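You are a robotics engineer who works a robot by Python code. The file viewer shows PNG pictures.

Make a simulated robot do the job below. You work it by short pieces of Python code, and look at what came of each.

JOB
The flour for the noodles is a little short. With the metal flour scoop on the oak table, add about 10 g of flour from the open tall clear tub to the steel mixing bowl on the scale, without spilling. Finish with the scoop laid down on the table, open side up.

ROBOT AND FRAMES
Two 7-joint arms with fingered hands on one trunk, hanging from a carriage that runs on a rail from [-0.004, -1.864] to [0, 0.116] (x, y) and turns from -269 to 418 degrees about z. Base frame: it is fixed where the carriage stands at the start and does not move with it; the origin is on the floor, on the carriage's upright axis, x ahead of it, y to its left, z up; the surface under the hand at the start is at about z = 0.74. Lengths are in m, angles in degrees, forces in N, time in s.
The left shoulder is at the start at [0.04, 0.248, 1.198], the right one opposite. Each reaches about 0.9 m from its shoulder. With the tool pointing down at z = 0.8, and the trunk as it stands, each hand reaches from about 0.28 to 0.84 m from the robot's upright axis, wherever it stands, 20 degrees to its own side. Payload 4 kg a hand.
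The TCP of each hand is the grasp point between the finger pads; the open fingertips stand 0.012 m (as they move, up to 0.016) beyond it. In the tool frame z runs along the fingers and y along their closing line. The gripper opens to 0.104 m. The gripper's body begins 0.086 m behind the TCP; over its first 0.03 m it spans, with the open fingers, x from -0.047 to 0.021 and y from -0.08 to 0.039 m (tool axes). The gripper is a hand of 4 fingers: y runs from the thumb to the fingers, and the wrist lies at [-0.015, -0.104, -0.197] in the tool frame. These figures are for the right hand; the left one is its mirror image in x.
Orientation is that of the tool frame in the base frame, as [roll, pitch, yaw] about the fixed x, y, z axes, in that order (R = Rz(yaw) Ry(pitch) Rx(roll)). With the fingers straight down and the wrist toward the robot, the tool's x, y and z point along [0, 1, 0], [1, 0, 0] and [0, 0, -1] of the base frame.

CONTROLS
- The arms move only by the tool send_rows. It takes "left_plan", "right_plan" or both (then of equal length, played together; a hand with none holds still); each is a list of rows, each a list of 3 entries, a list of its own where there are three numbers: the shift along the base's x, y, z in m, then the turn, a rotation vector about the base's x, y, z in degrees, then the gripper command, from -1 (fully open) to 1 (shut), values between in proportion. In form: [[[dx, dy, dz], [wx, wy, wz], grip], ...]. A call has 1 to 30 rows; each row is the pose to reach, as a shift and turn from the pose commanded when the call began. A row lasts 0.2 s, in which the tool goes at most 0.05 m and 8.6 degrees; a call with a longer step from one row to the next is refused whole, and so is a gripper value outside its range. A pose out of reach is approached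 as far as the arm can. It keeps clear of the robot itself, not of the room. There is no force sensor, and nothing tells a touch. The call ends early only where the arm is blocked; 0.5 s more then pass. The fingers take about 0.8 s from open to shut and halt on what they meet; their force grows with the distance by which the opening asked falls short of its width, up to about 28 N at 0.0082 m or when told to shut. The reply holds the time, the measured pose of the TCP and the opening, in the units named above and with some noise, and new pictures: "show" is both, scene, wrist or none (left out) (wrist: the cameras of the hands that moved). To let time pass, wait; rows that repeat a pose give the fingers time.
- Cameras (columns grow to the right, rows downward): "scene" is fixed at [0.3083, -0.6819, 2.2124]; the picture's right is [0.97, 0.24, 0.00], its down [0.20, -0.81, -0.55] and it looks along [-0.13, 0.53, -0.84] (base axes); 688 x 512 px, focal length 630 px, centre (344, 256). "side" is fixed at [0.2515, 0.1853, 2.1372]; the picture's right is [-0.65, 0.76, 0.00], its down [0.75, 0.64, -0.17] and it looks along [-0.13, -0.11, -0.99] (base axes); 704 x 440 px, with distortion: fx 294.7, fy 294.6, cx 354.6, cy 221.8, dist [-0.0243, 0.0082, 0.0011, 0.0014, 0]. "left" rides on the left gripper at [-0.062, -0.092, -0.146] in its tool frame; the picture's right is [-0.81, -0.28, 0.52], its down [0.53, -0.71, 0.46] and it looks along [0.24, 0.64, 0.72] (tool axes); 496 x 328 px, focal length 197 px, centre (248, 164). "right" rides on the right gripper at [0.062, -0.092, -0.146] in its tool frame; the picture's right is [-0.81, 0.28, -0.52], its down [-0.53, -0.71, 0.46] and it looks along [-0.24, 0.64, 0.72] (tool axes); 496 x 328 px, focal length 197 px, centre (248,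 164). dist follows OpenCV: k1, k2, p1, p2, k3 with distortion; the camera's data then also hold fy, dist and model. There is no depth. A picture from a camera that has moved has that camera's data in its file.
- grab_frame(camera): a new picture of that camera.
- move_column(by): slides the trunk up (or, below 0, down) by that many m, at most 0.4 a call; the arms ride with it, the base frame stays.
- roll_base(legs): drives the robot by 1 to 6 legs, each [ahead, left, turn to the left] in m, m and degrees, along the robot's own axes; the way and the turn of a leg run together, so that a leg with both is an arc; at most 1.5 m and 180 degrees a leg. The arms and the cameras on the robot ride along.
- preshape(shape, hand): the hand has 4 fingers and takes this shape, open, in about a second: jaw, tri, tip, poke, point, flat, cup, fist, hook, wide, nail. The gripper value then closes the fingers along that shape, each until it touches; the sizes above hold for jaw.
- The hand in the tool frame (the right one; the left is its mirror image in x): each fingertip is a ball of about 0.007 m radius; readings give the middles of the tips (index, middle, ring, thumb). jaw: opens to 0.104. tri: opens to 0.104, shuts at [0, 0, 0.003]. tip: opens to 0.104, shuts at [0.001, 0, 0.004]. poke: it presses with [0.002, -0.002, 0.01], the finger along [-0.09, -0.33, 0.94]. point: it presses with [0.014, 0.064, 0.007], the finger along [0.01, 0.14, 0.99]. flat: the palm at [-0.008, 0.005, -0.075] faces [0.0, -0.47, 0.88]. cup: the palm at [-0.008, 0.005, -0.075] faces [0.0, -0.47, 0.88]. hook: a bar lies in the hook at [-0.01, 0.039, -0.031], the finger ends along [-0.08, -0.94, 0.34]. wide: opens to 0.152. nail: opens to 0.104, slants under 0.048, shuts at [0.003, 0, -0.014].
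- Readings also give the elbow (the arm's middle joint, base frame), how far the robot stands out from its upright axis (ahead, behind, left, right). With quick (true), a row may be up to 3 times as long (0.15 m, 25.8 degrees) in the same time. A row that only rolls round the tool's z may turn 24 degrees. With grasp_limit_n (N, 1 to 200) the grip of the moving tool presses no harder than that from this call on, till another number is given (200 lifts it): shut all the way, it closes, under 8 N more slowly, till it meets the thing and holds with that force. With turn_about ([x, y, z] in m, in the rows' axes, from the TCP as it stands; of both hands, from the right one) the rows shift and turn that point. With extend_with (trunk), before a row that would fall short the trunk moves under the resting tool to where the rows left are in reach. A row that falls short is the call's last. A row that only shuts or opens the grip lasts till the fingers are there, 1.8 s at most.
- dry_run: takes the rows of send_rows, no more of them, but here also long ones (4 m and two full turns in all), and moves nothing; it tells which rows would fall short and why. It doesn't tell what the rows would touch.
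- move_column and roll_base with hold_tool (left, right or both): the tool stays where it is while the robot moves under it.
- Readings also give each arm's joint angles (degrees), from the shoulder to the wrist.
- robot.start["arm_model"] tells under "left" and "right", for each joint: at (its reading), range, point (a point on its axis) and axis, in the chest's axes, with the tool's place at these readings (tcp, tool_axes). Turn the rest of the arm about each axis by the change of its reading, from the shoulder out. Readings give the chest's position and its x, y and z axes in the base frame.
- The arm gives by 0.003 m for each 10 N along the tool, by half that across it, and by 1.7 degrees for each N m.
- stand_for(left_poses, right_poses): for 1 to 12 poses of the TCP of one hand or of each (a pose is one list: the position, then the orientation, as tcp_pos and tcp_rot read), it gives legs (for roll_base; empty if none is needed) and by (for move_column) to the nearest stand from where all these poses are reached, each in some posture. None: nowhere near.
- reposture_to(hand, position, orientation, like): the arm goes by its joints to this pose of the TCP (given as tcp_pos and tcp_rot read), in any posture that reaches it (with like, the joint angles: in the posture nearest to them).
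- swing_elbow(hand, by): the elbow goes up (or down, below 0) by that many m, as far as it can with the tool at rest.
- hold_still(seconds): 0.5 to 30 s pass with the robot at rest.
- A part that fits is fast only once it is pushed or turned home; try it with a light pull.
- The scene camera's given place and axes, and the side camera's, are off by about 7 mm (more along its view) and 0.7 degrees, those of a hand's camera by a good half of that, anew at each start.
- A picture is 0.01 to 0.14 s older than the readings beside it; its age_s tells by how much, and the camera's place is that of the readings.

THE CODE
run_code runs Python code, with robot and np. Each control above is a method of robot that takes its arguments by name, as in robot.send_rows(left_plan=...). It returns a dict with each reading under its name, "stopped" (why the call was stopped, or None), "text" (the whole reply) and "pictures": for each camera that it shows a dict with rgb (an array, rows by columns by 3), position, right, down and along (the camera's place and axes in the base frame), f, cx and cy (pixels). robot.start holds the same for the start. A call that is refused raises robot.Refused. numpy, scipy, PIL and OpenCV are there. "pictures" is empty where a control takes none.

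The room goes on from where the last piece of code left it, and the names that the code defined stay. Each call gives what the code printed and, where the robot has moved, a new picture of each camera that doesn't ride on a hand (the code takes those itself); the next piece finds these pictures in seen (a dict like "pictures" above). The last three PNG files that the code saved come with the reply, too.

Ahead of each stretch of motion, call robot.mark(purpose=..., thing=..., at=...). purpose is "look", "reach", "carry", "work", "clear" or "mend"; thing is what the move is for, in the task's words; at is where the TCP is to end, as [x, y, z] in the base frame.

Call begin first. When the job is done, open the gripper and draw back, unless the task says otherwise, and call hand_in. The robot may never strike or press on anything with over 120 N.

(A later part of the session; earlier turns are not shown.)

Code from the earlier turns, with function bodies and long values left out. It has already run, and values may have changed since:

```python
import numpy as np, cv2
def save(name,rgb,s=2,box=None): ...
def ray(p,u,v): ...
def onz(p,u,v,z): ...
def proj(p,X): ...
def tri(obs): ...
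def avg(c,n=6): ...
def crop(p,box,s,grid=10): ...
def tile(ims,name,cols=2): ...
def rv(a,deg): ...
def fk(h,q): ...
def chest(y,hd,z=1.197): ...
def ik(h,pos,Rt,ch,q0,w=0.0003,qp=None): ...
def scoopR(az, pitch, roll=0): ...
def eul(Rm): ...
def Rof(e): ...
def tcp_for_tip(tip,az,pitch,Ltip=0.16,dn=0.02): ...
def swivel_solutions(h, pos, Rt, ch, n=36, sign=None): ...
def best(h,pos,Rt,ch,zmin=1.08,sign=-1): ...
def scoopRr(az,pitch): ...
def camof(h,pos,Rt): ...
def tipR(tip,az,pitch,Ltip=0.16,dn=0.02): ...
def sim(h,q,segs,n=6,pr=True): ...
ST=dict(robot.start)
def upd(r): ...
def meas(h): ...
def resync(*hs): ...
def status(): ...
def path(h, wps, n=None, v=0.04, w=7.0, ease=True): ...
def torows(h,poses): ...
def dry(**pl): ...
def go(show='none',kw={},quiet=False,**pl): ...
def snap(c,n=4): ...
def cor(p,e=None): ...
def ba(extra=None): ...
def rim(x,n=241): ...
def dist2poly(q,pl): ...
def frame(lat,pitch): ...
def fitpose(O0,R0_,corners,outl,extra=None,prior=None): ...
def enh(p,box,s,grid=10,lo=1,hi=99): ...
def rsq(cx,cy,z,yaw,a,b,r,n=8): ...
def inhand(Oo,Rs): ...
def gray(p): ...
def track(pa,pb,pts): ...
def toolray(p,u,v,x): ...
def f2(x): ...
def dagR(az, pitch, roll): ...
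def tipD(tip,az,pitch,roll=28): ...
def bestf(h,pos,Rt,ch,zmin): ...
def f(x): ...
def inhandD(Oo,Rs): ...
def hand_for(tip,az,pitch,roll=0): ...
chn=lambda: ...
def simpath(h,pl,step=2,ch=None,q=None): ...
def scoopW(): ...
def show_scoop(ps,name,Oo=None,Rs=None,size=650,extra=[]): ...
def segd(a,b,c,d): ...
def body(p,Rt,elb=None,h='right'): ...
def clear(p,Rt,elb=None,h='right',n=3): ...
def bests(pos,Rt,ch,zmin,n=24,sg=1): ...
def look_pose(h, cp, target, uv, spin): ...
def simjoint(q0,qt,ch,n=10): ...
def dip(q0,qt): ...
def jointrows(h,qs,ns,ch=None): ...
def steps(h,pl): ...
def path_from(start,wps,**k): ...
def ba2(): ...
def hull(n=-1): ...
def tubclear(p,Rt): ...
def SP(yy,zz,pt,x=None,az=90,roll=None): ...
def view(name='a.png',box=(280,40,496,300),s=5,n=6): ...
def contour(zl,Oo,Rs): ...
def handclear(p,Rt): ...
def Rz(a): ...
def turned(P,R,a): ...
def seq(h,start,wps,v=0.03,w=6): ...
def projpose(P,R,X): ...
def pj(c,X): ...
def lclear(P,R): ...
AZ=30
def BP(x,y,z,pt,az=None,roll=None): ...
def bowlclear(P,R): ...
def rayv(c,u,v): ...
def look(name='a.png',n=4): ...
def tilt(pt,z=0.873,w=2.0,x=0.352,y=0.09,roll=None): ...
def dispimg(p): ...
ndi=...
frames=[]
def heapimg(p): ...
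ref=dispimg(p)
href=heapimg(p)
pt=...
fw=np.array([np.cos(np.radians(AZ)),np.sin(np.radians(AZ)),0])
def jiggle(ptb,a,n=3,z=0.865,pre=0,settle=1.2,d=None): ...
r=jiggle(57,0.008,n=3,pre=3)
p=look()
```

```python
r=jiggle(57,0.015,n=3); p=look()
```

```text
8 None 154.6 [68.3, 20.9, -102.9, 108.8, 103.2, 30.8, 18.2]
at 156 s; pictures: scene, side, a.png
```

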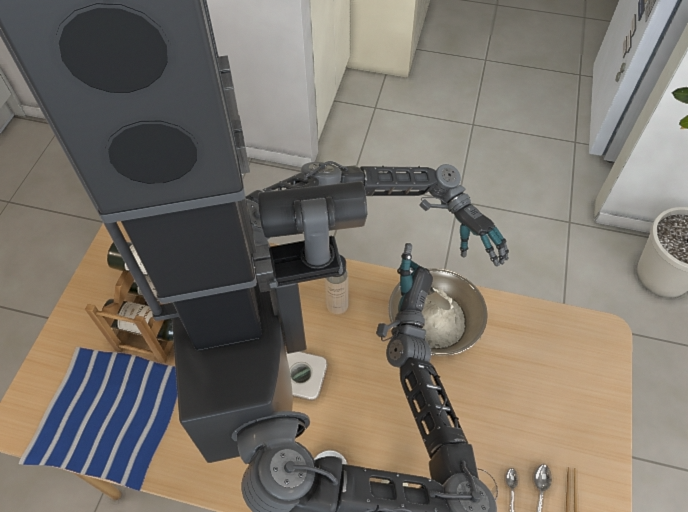

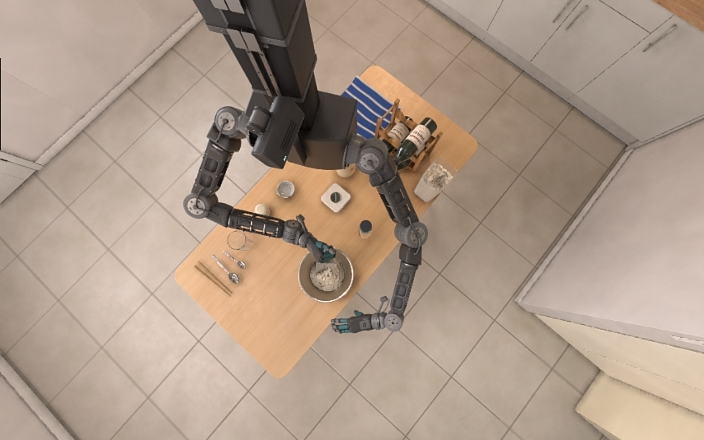

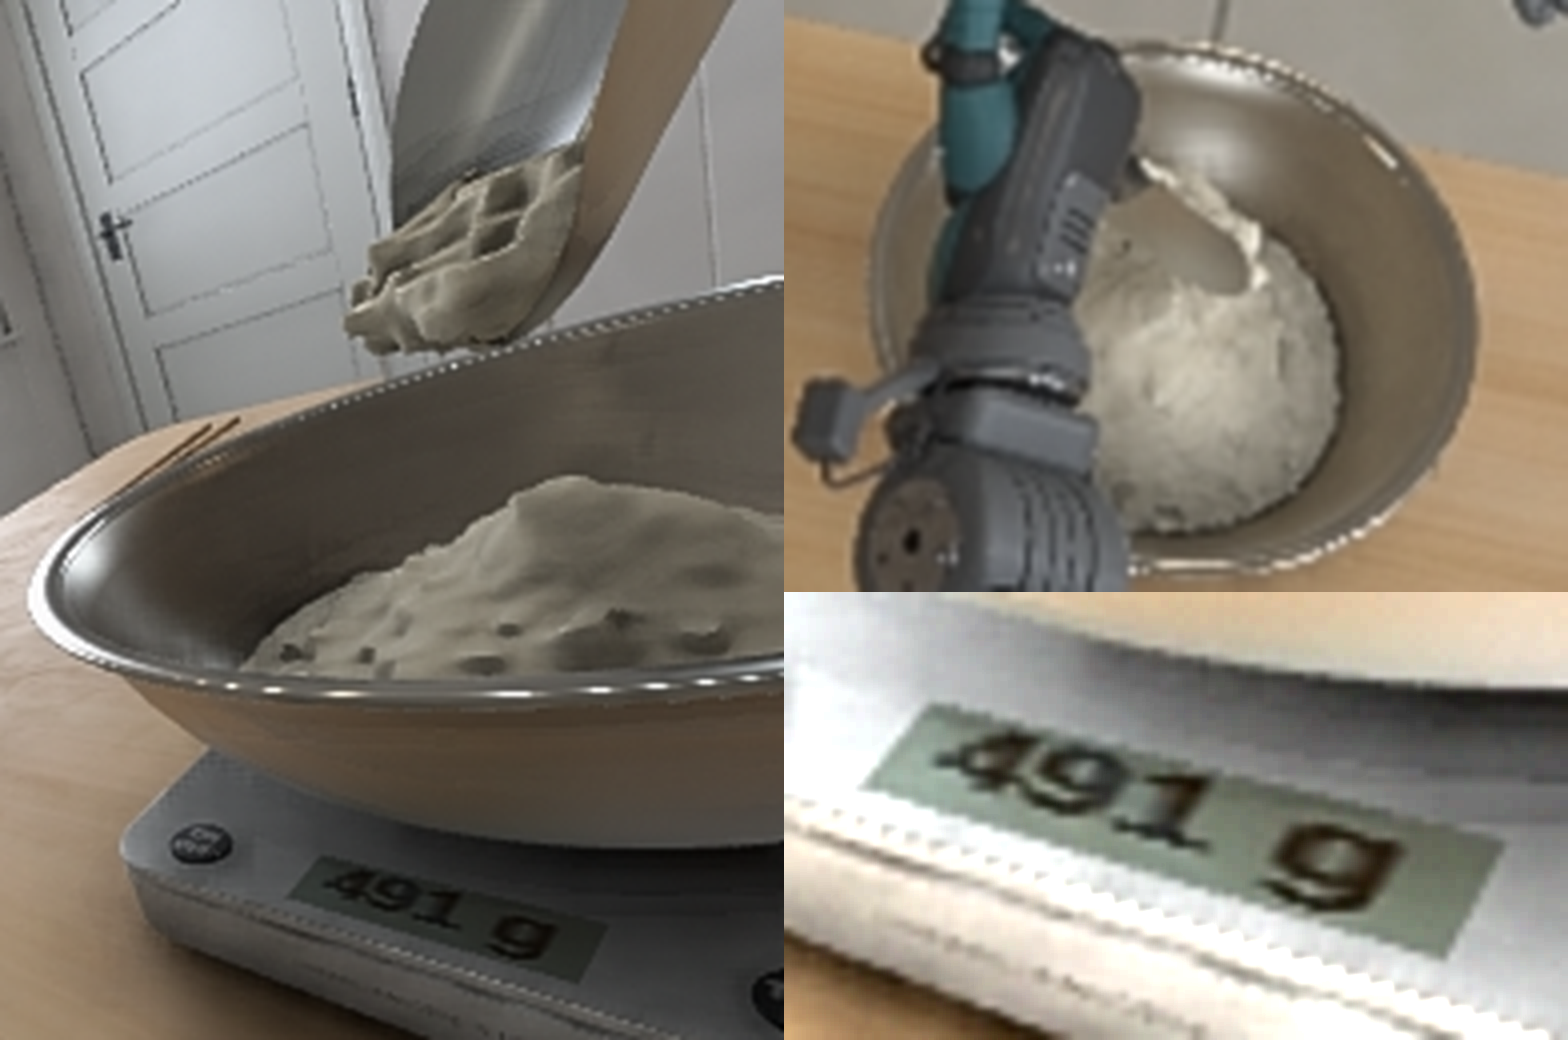

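```python
r=jiggle(57,0.020,n=3); p=look()
```

```text
8 None 157.9 [67.5, 21.1, -102.2, 108.5, 102.4, 30.1, 18.5]
at 159 s; pictures: scene, side, a.png
```

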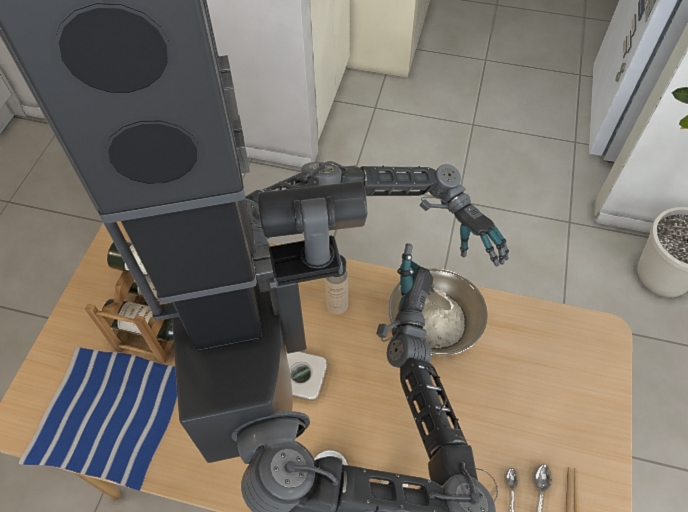

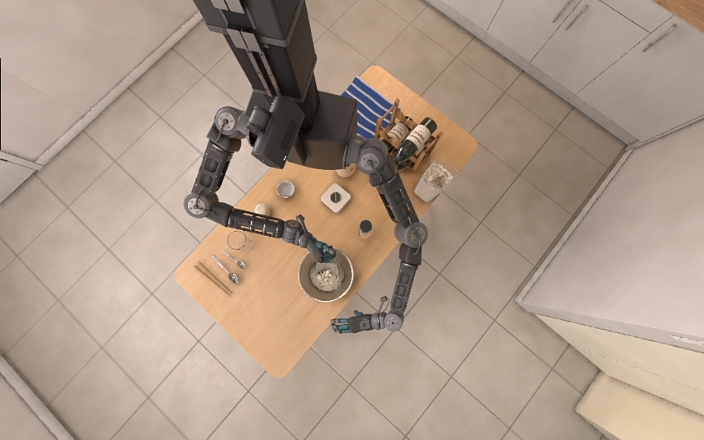

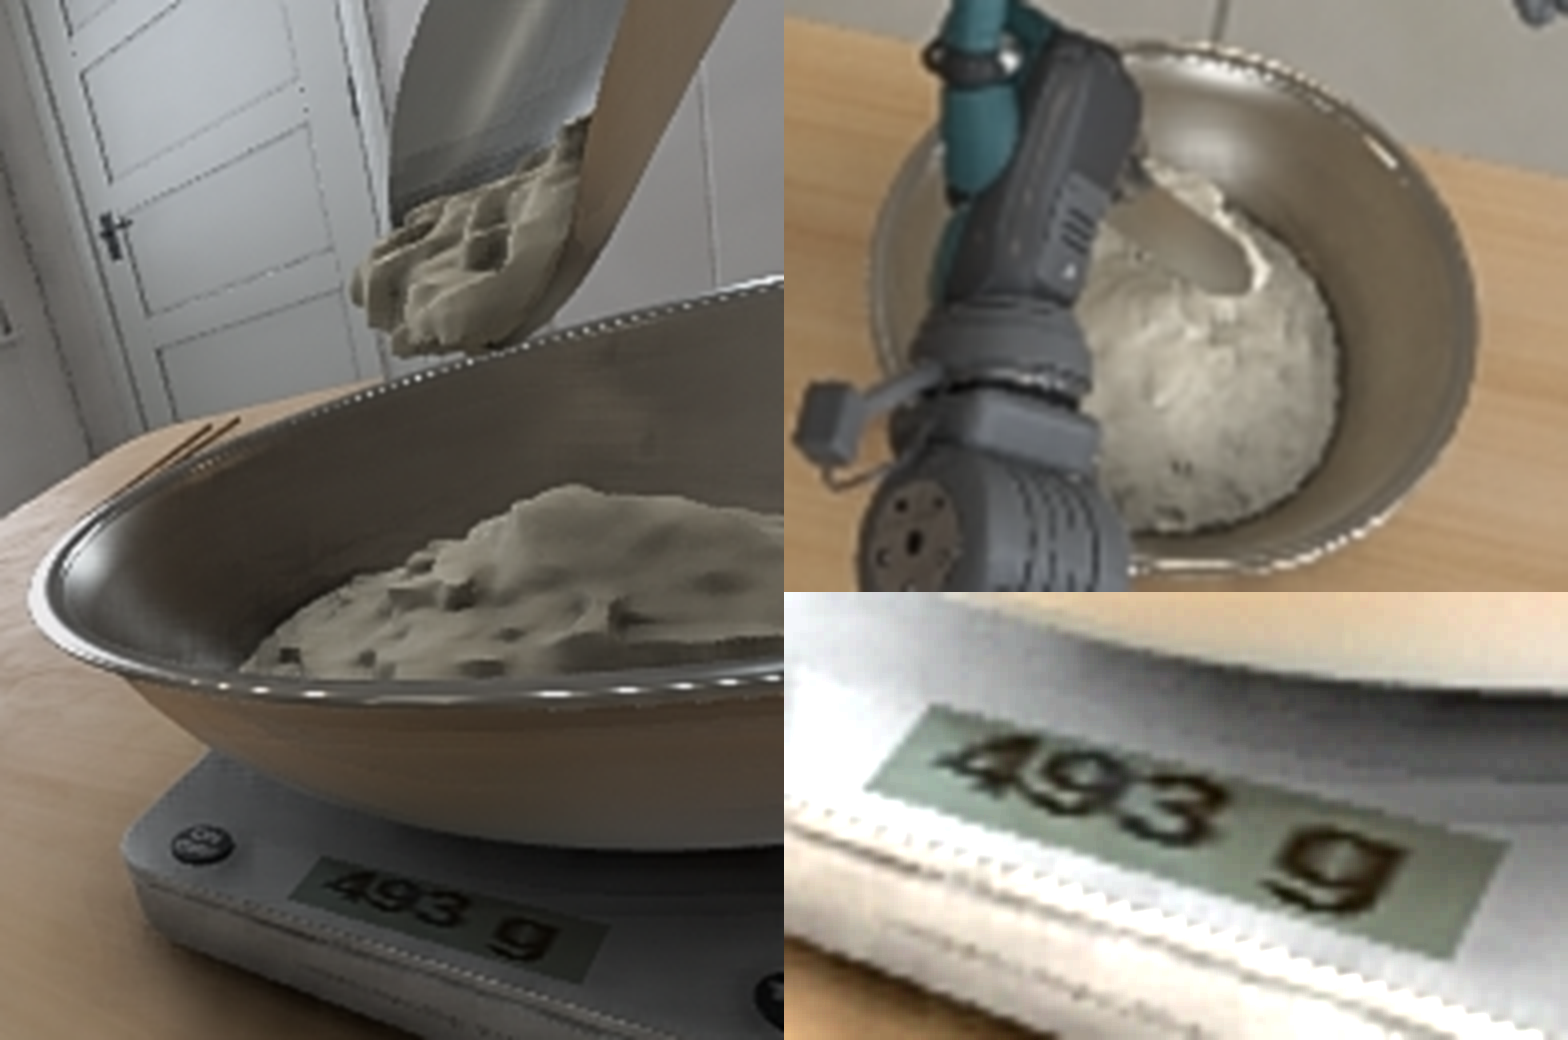

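```python
r=jiggle(57,0.021,n=4); p=look()
```

```text
10 None 161.7 [65.5, 21.3, -100.5, 108.3, 101.3, 28.5, 18.1]
at 163 s; pictures: scene, side, a.png
```

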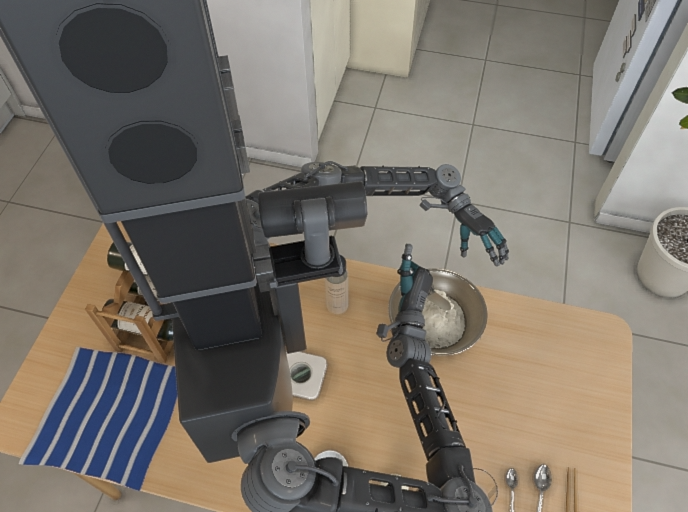

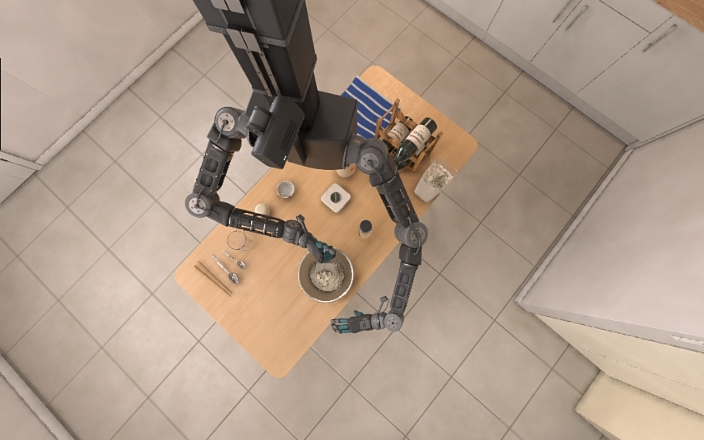

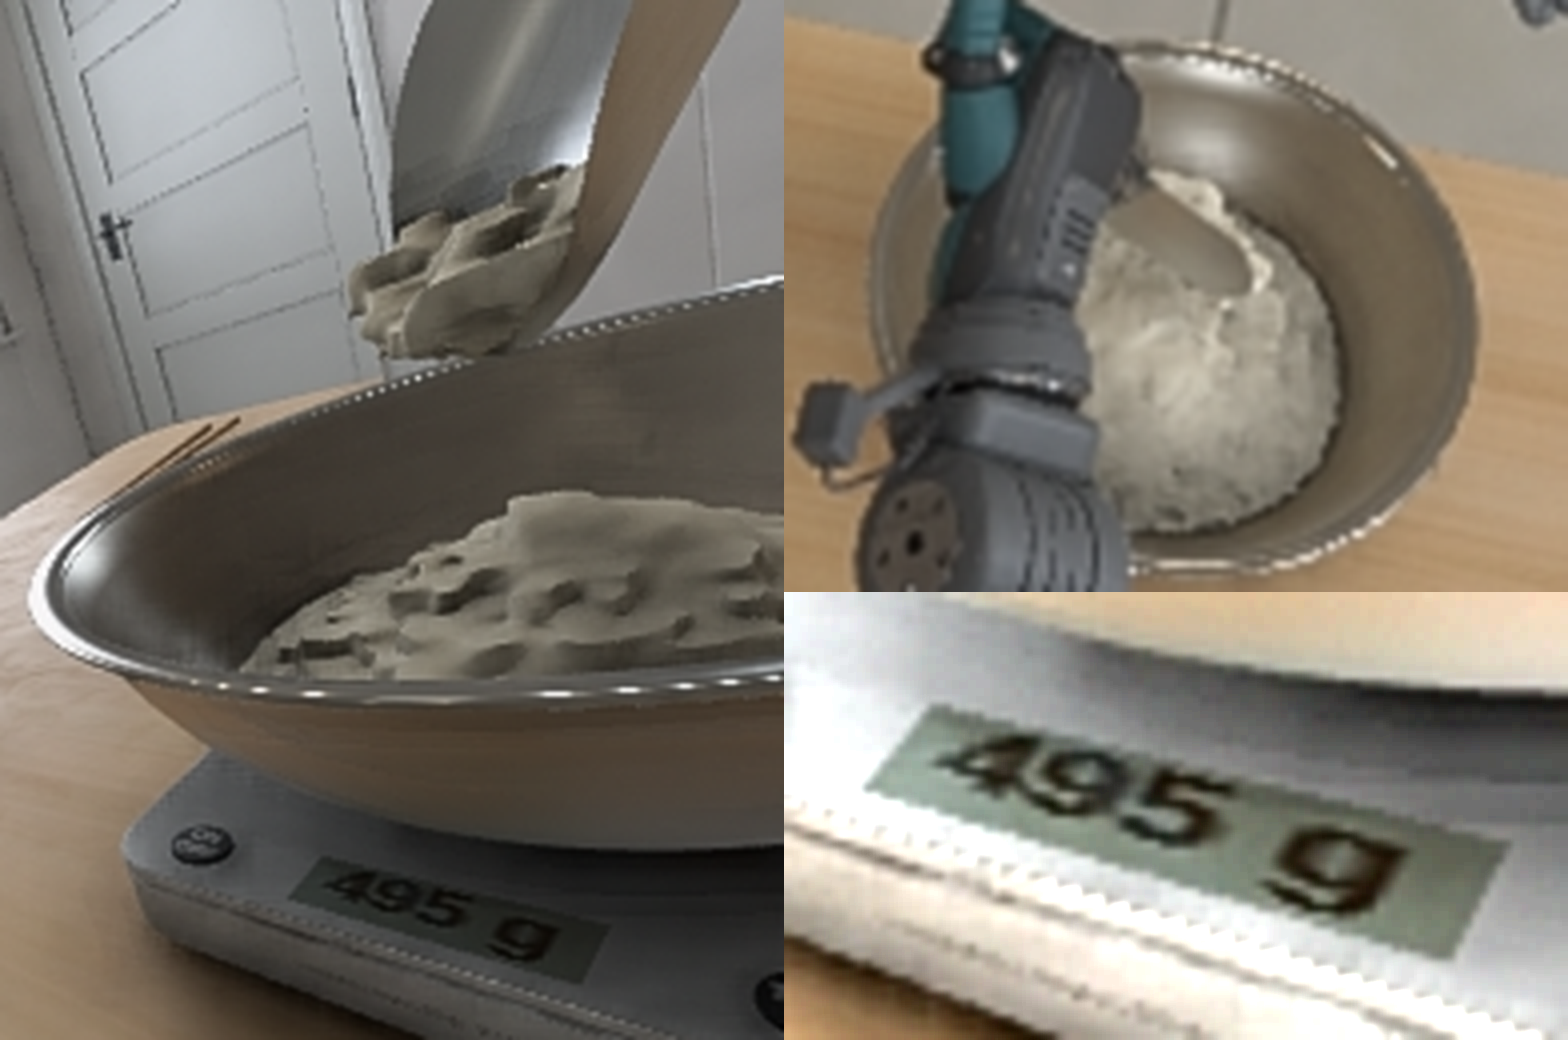

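```python
r=jiggle(57,0.021,n=4); p=look()
```

```text
10 None 165.4 [63.9, 21.8, -98.7, 108.7, 101.1, 27.0, 17.0]
at 167 s; pictures: scene, side, a.png
```

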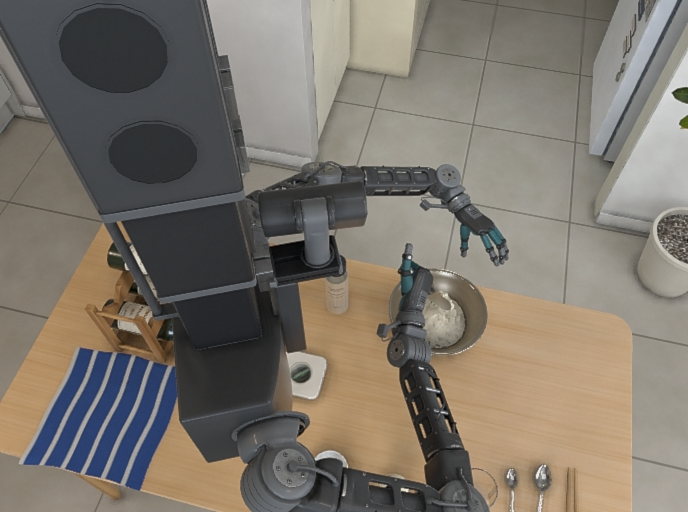

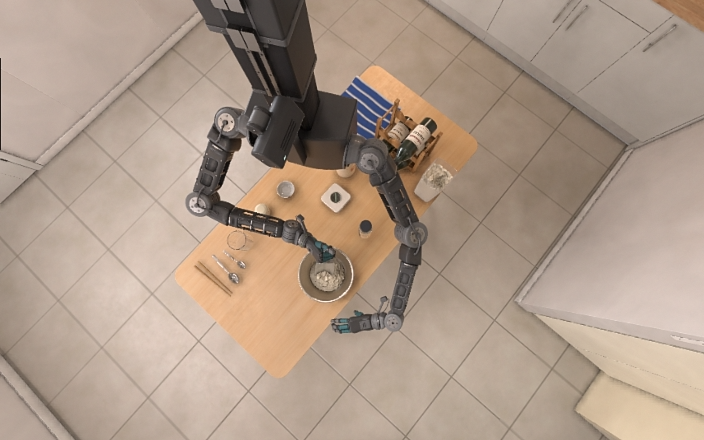

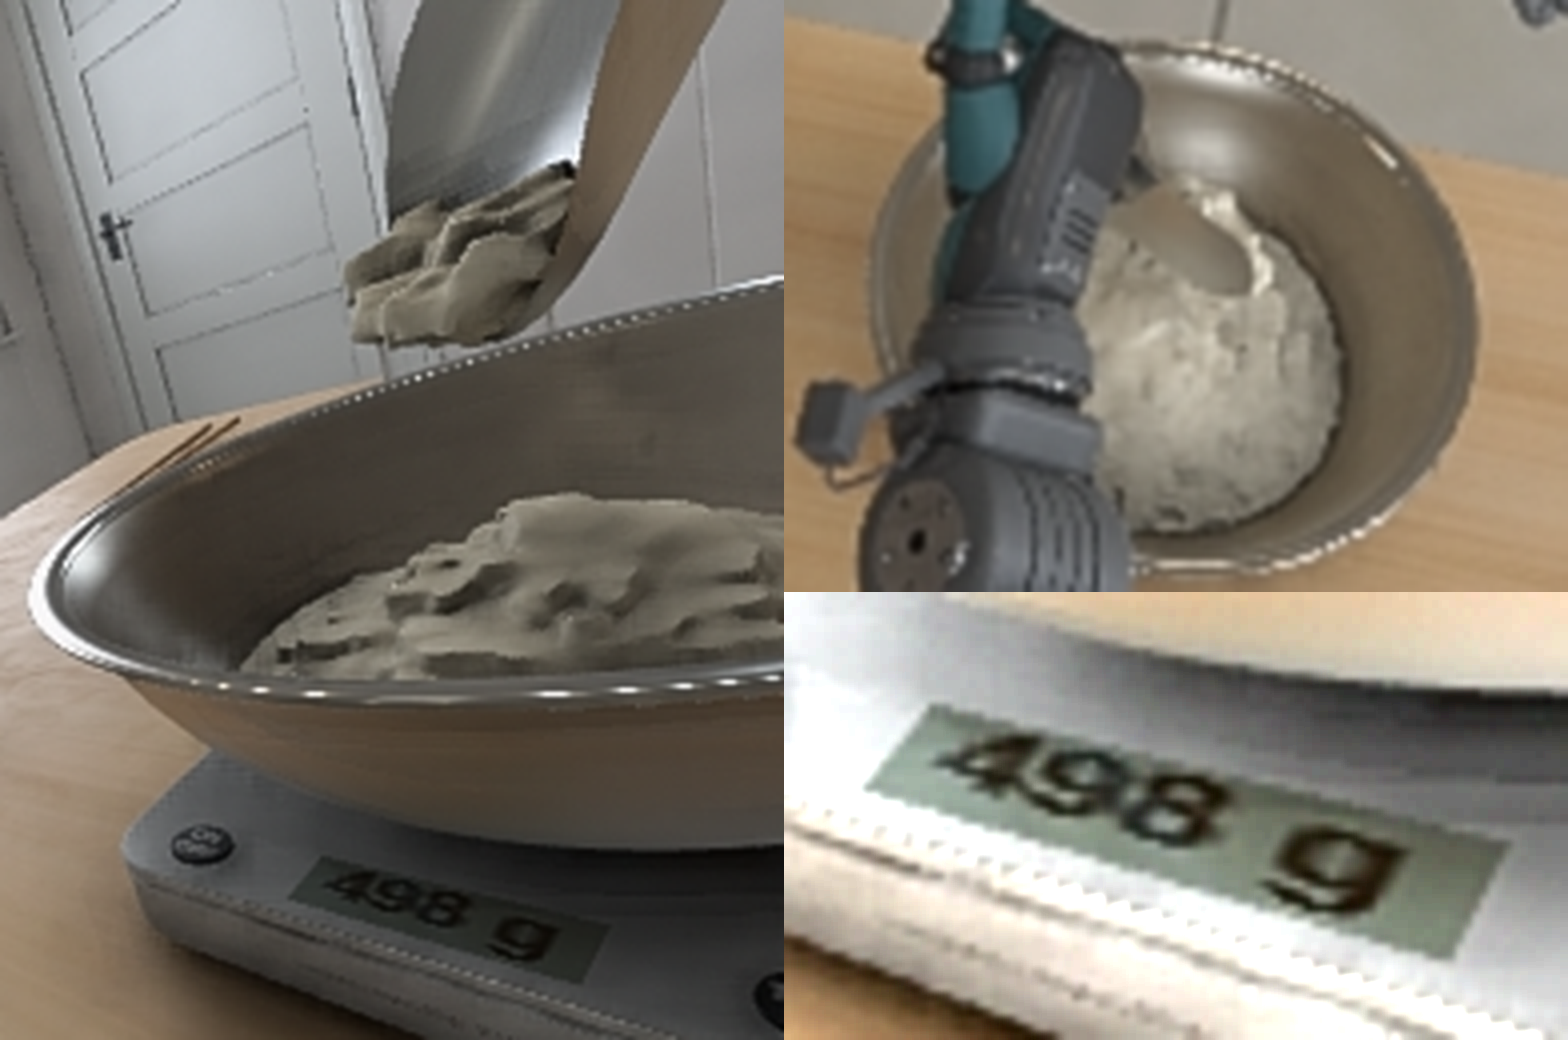

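```python
r=jiggle(57,0.0205,n=3); p=look()
```

```text
8 None 168.7 [62.1, 22.2, -97.2, 108.8, 100.3, 25.7, 16.4]
at 170 s; pictures: scene, side, a.png
```

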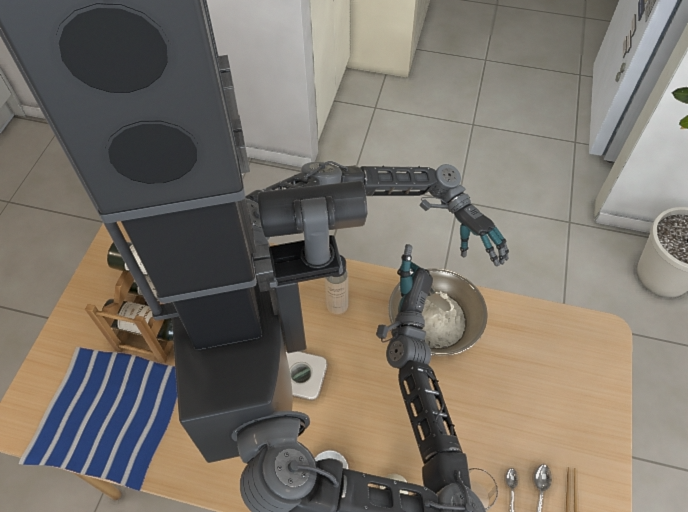

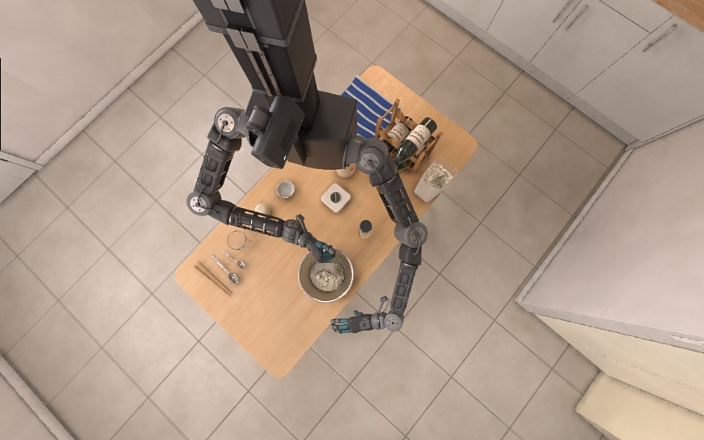

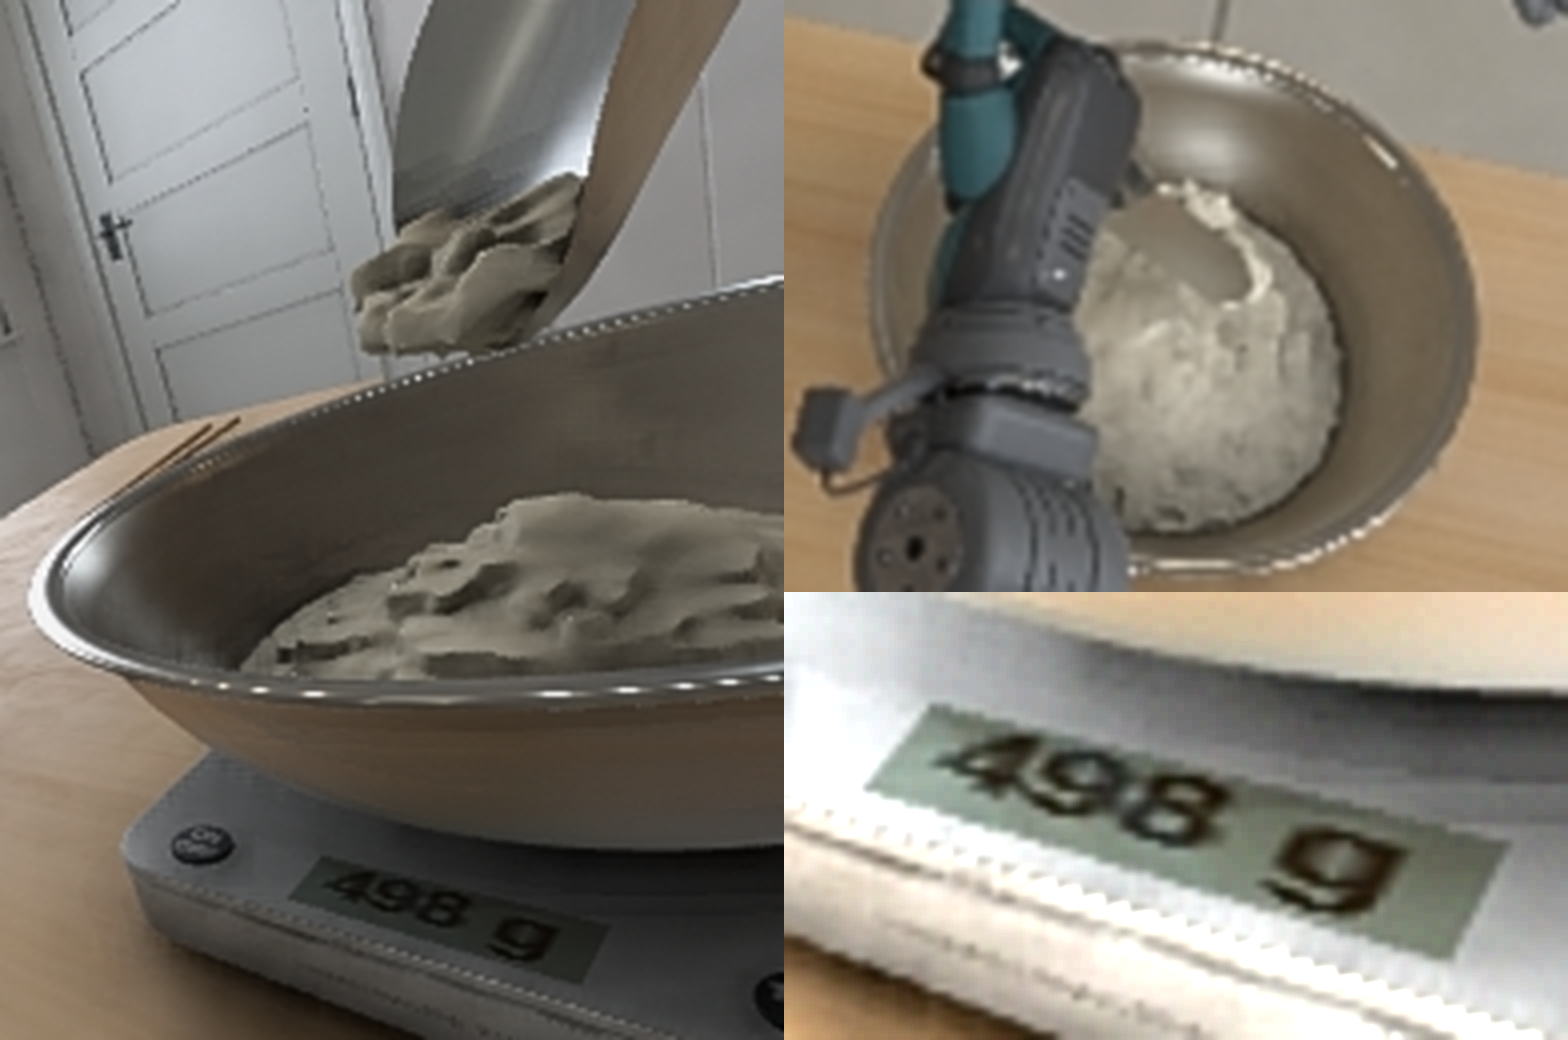

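```python
r=jiggle(57,0.022,n=3); p=look(); print(ST['right_elbow'])
```

```text
8 None 172.0 [60.4, 22.4, -95.4, 108.6, 99.0, 24.0, 16.5]
[0.4274, -0.441, 1.0395]
at 173 s; pictures: scene, side, a.png
```

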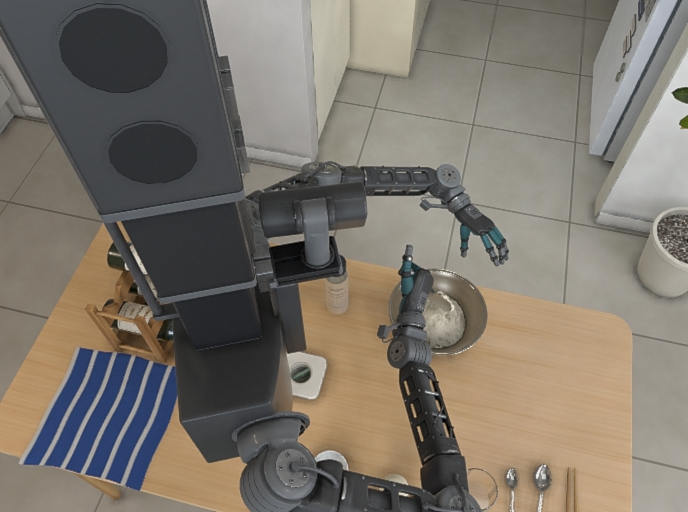

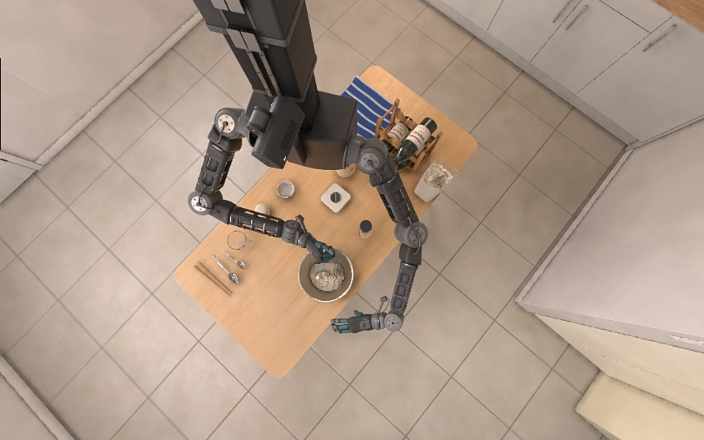

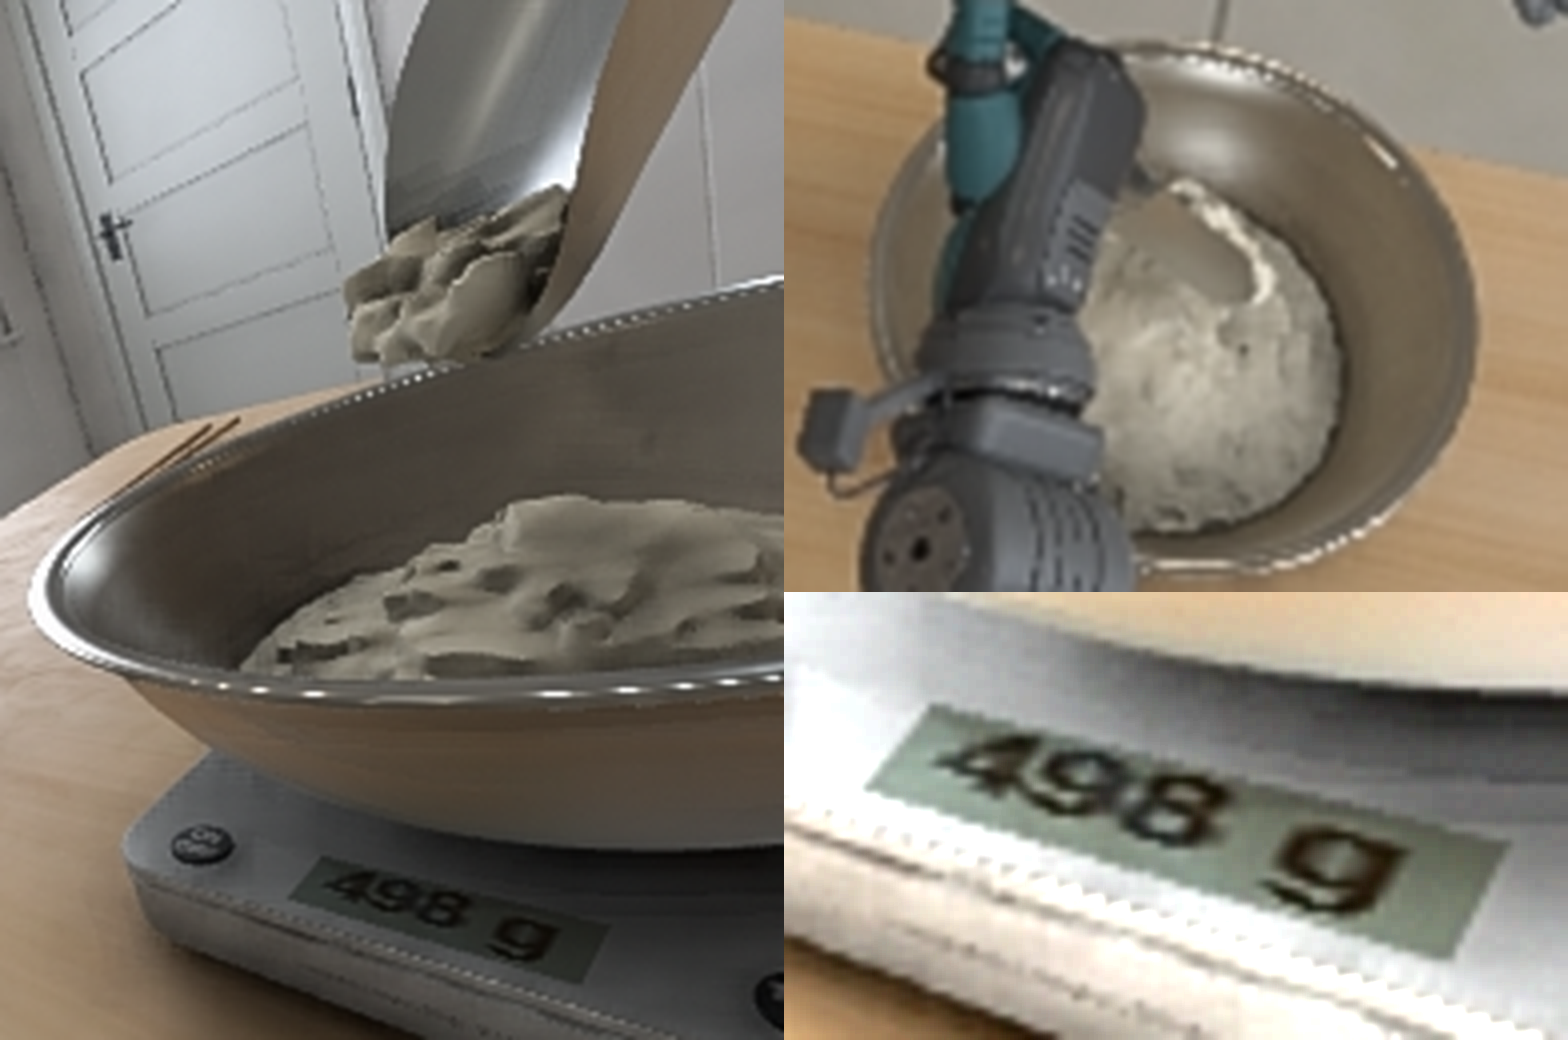

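```python
r=jiggle(57,0.0215,n=2); p=look(); print(ST['right_elbow'])
```

```text
6 None 174.9 [59.0, 22.5, -93.8, 108.9, 99.5, 22.8, 15.0]
[0.4269, -0.4421, 1.0344]
at 176 s; pictures: scene, side, a.png
```

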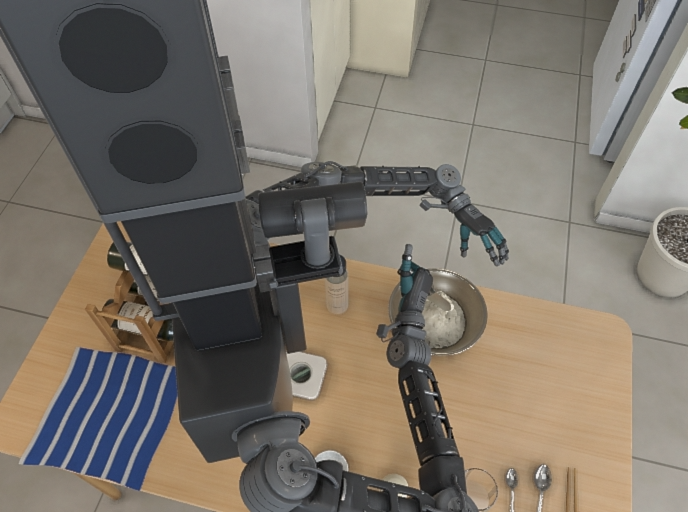

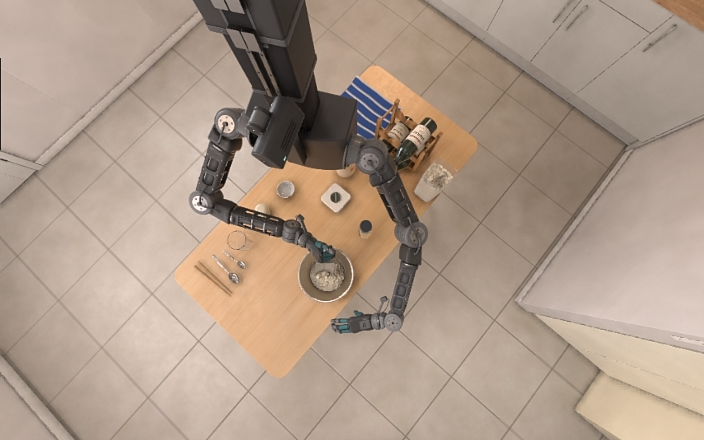

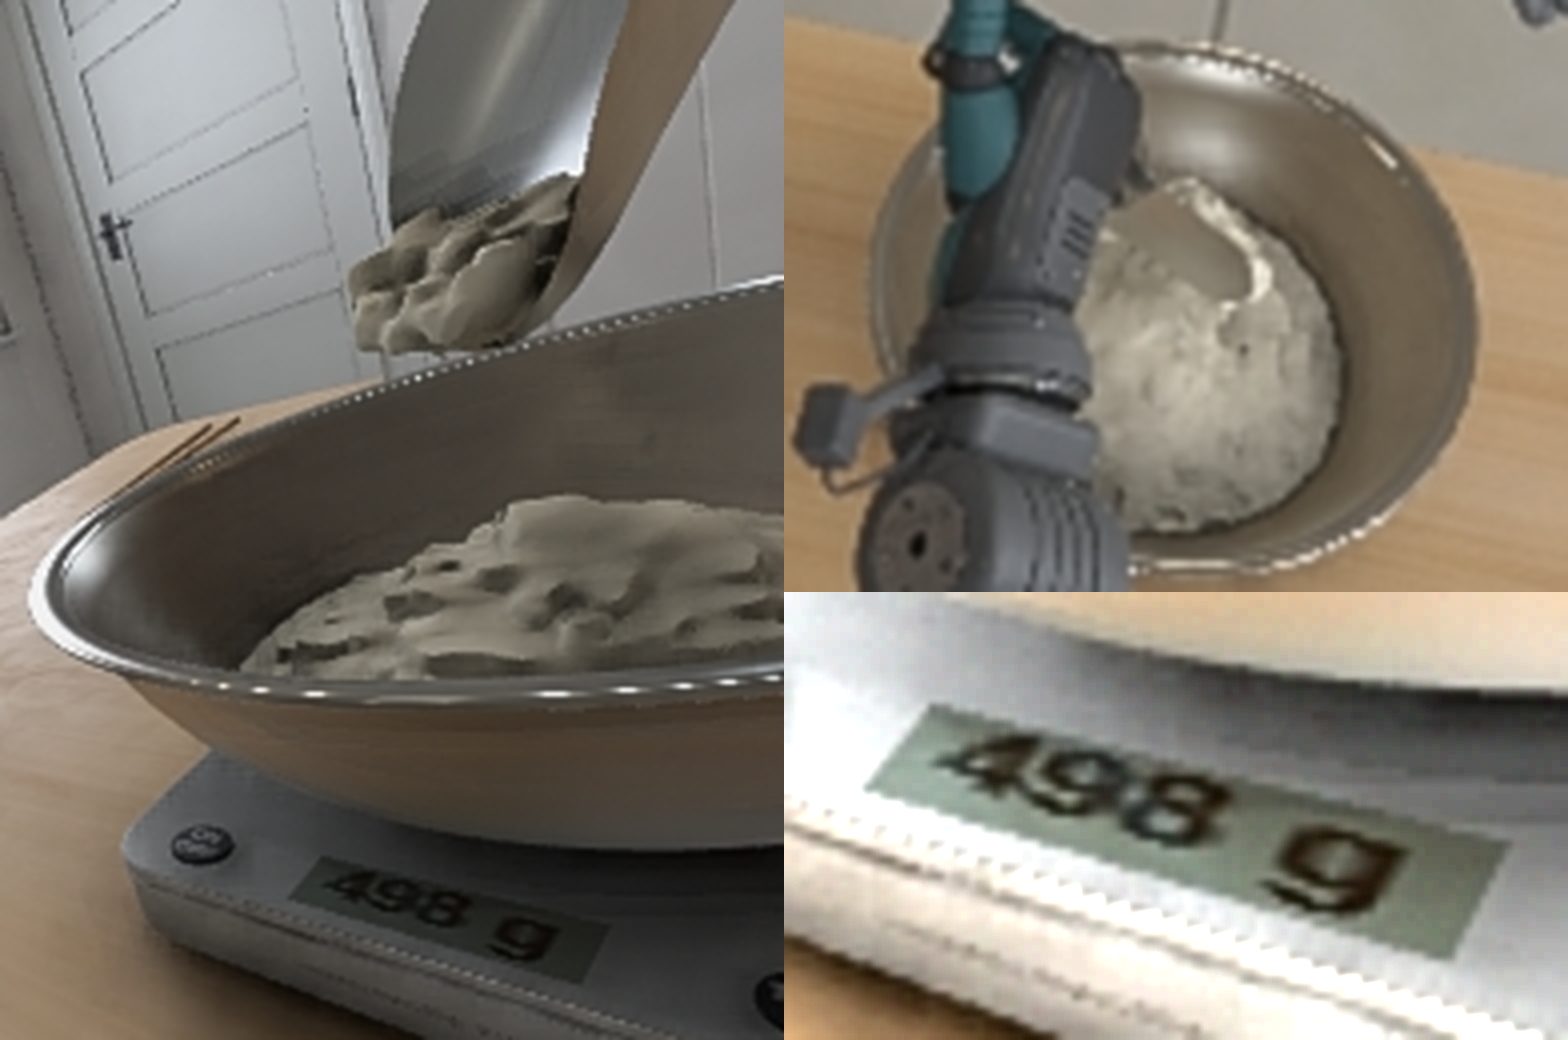

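```python
r=jiggle(59,0.022,n=3,pre=1); p=look(); print(ST['right_elbow'])
```

```text
9 None 178.4 [57.0, 22.4, -90.7, 108.8, 102.1, 19.6, 13.3]
[0.4229, -0.4458, 1.027]
at 180 s; pictures: scene, side, a.png
```

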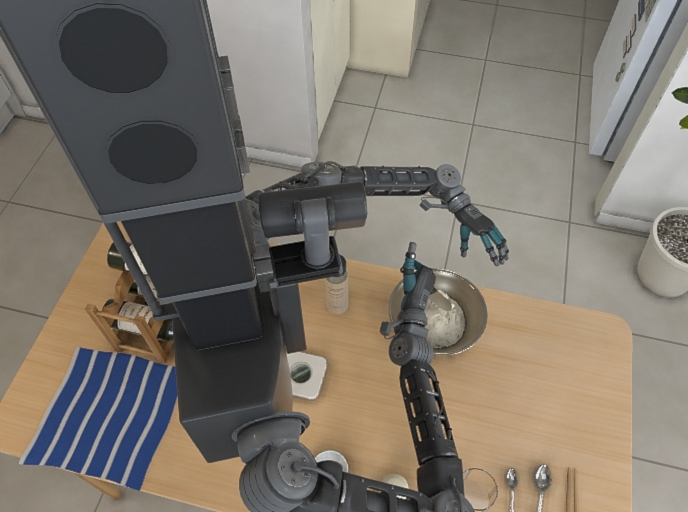

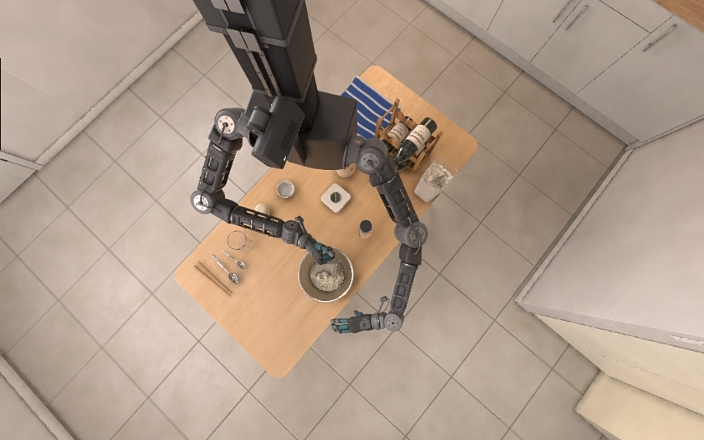

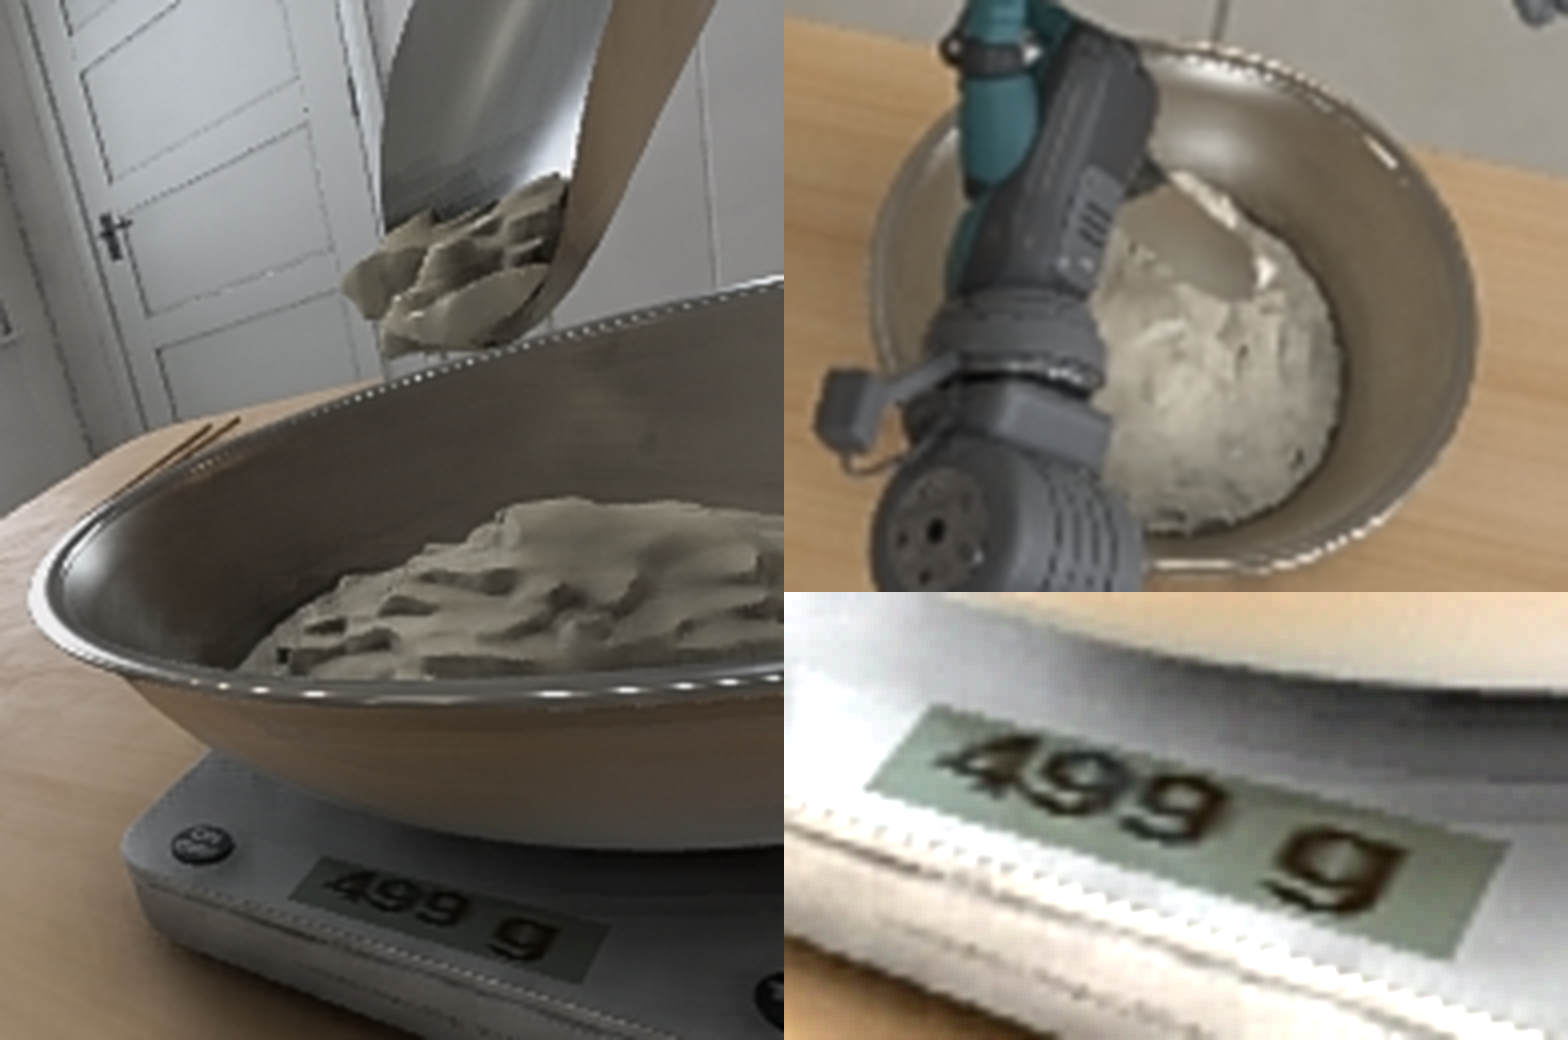

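```python
r=jiggle(59,0.022,n=3); p=look(); print(ST['right_elbow'])
```

```text
8 None 181.7 [52.9, 22.2, -86.9, 108.1, 99.6, 16.3, 12.9]
[0.4083, -0.4488, 1.0128]
at 183 s; pictures: scene, side, a.png
```

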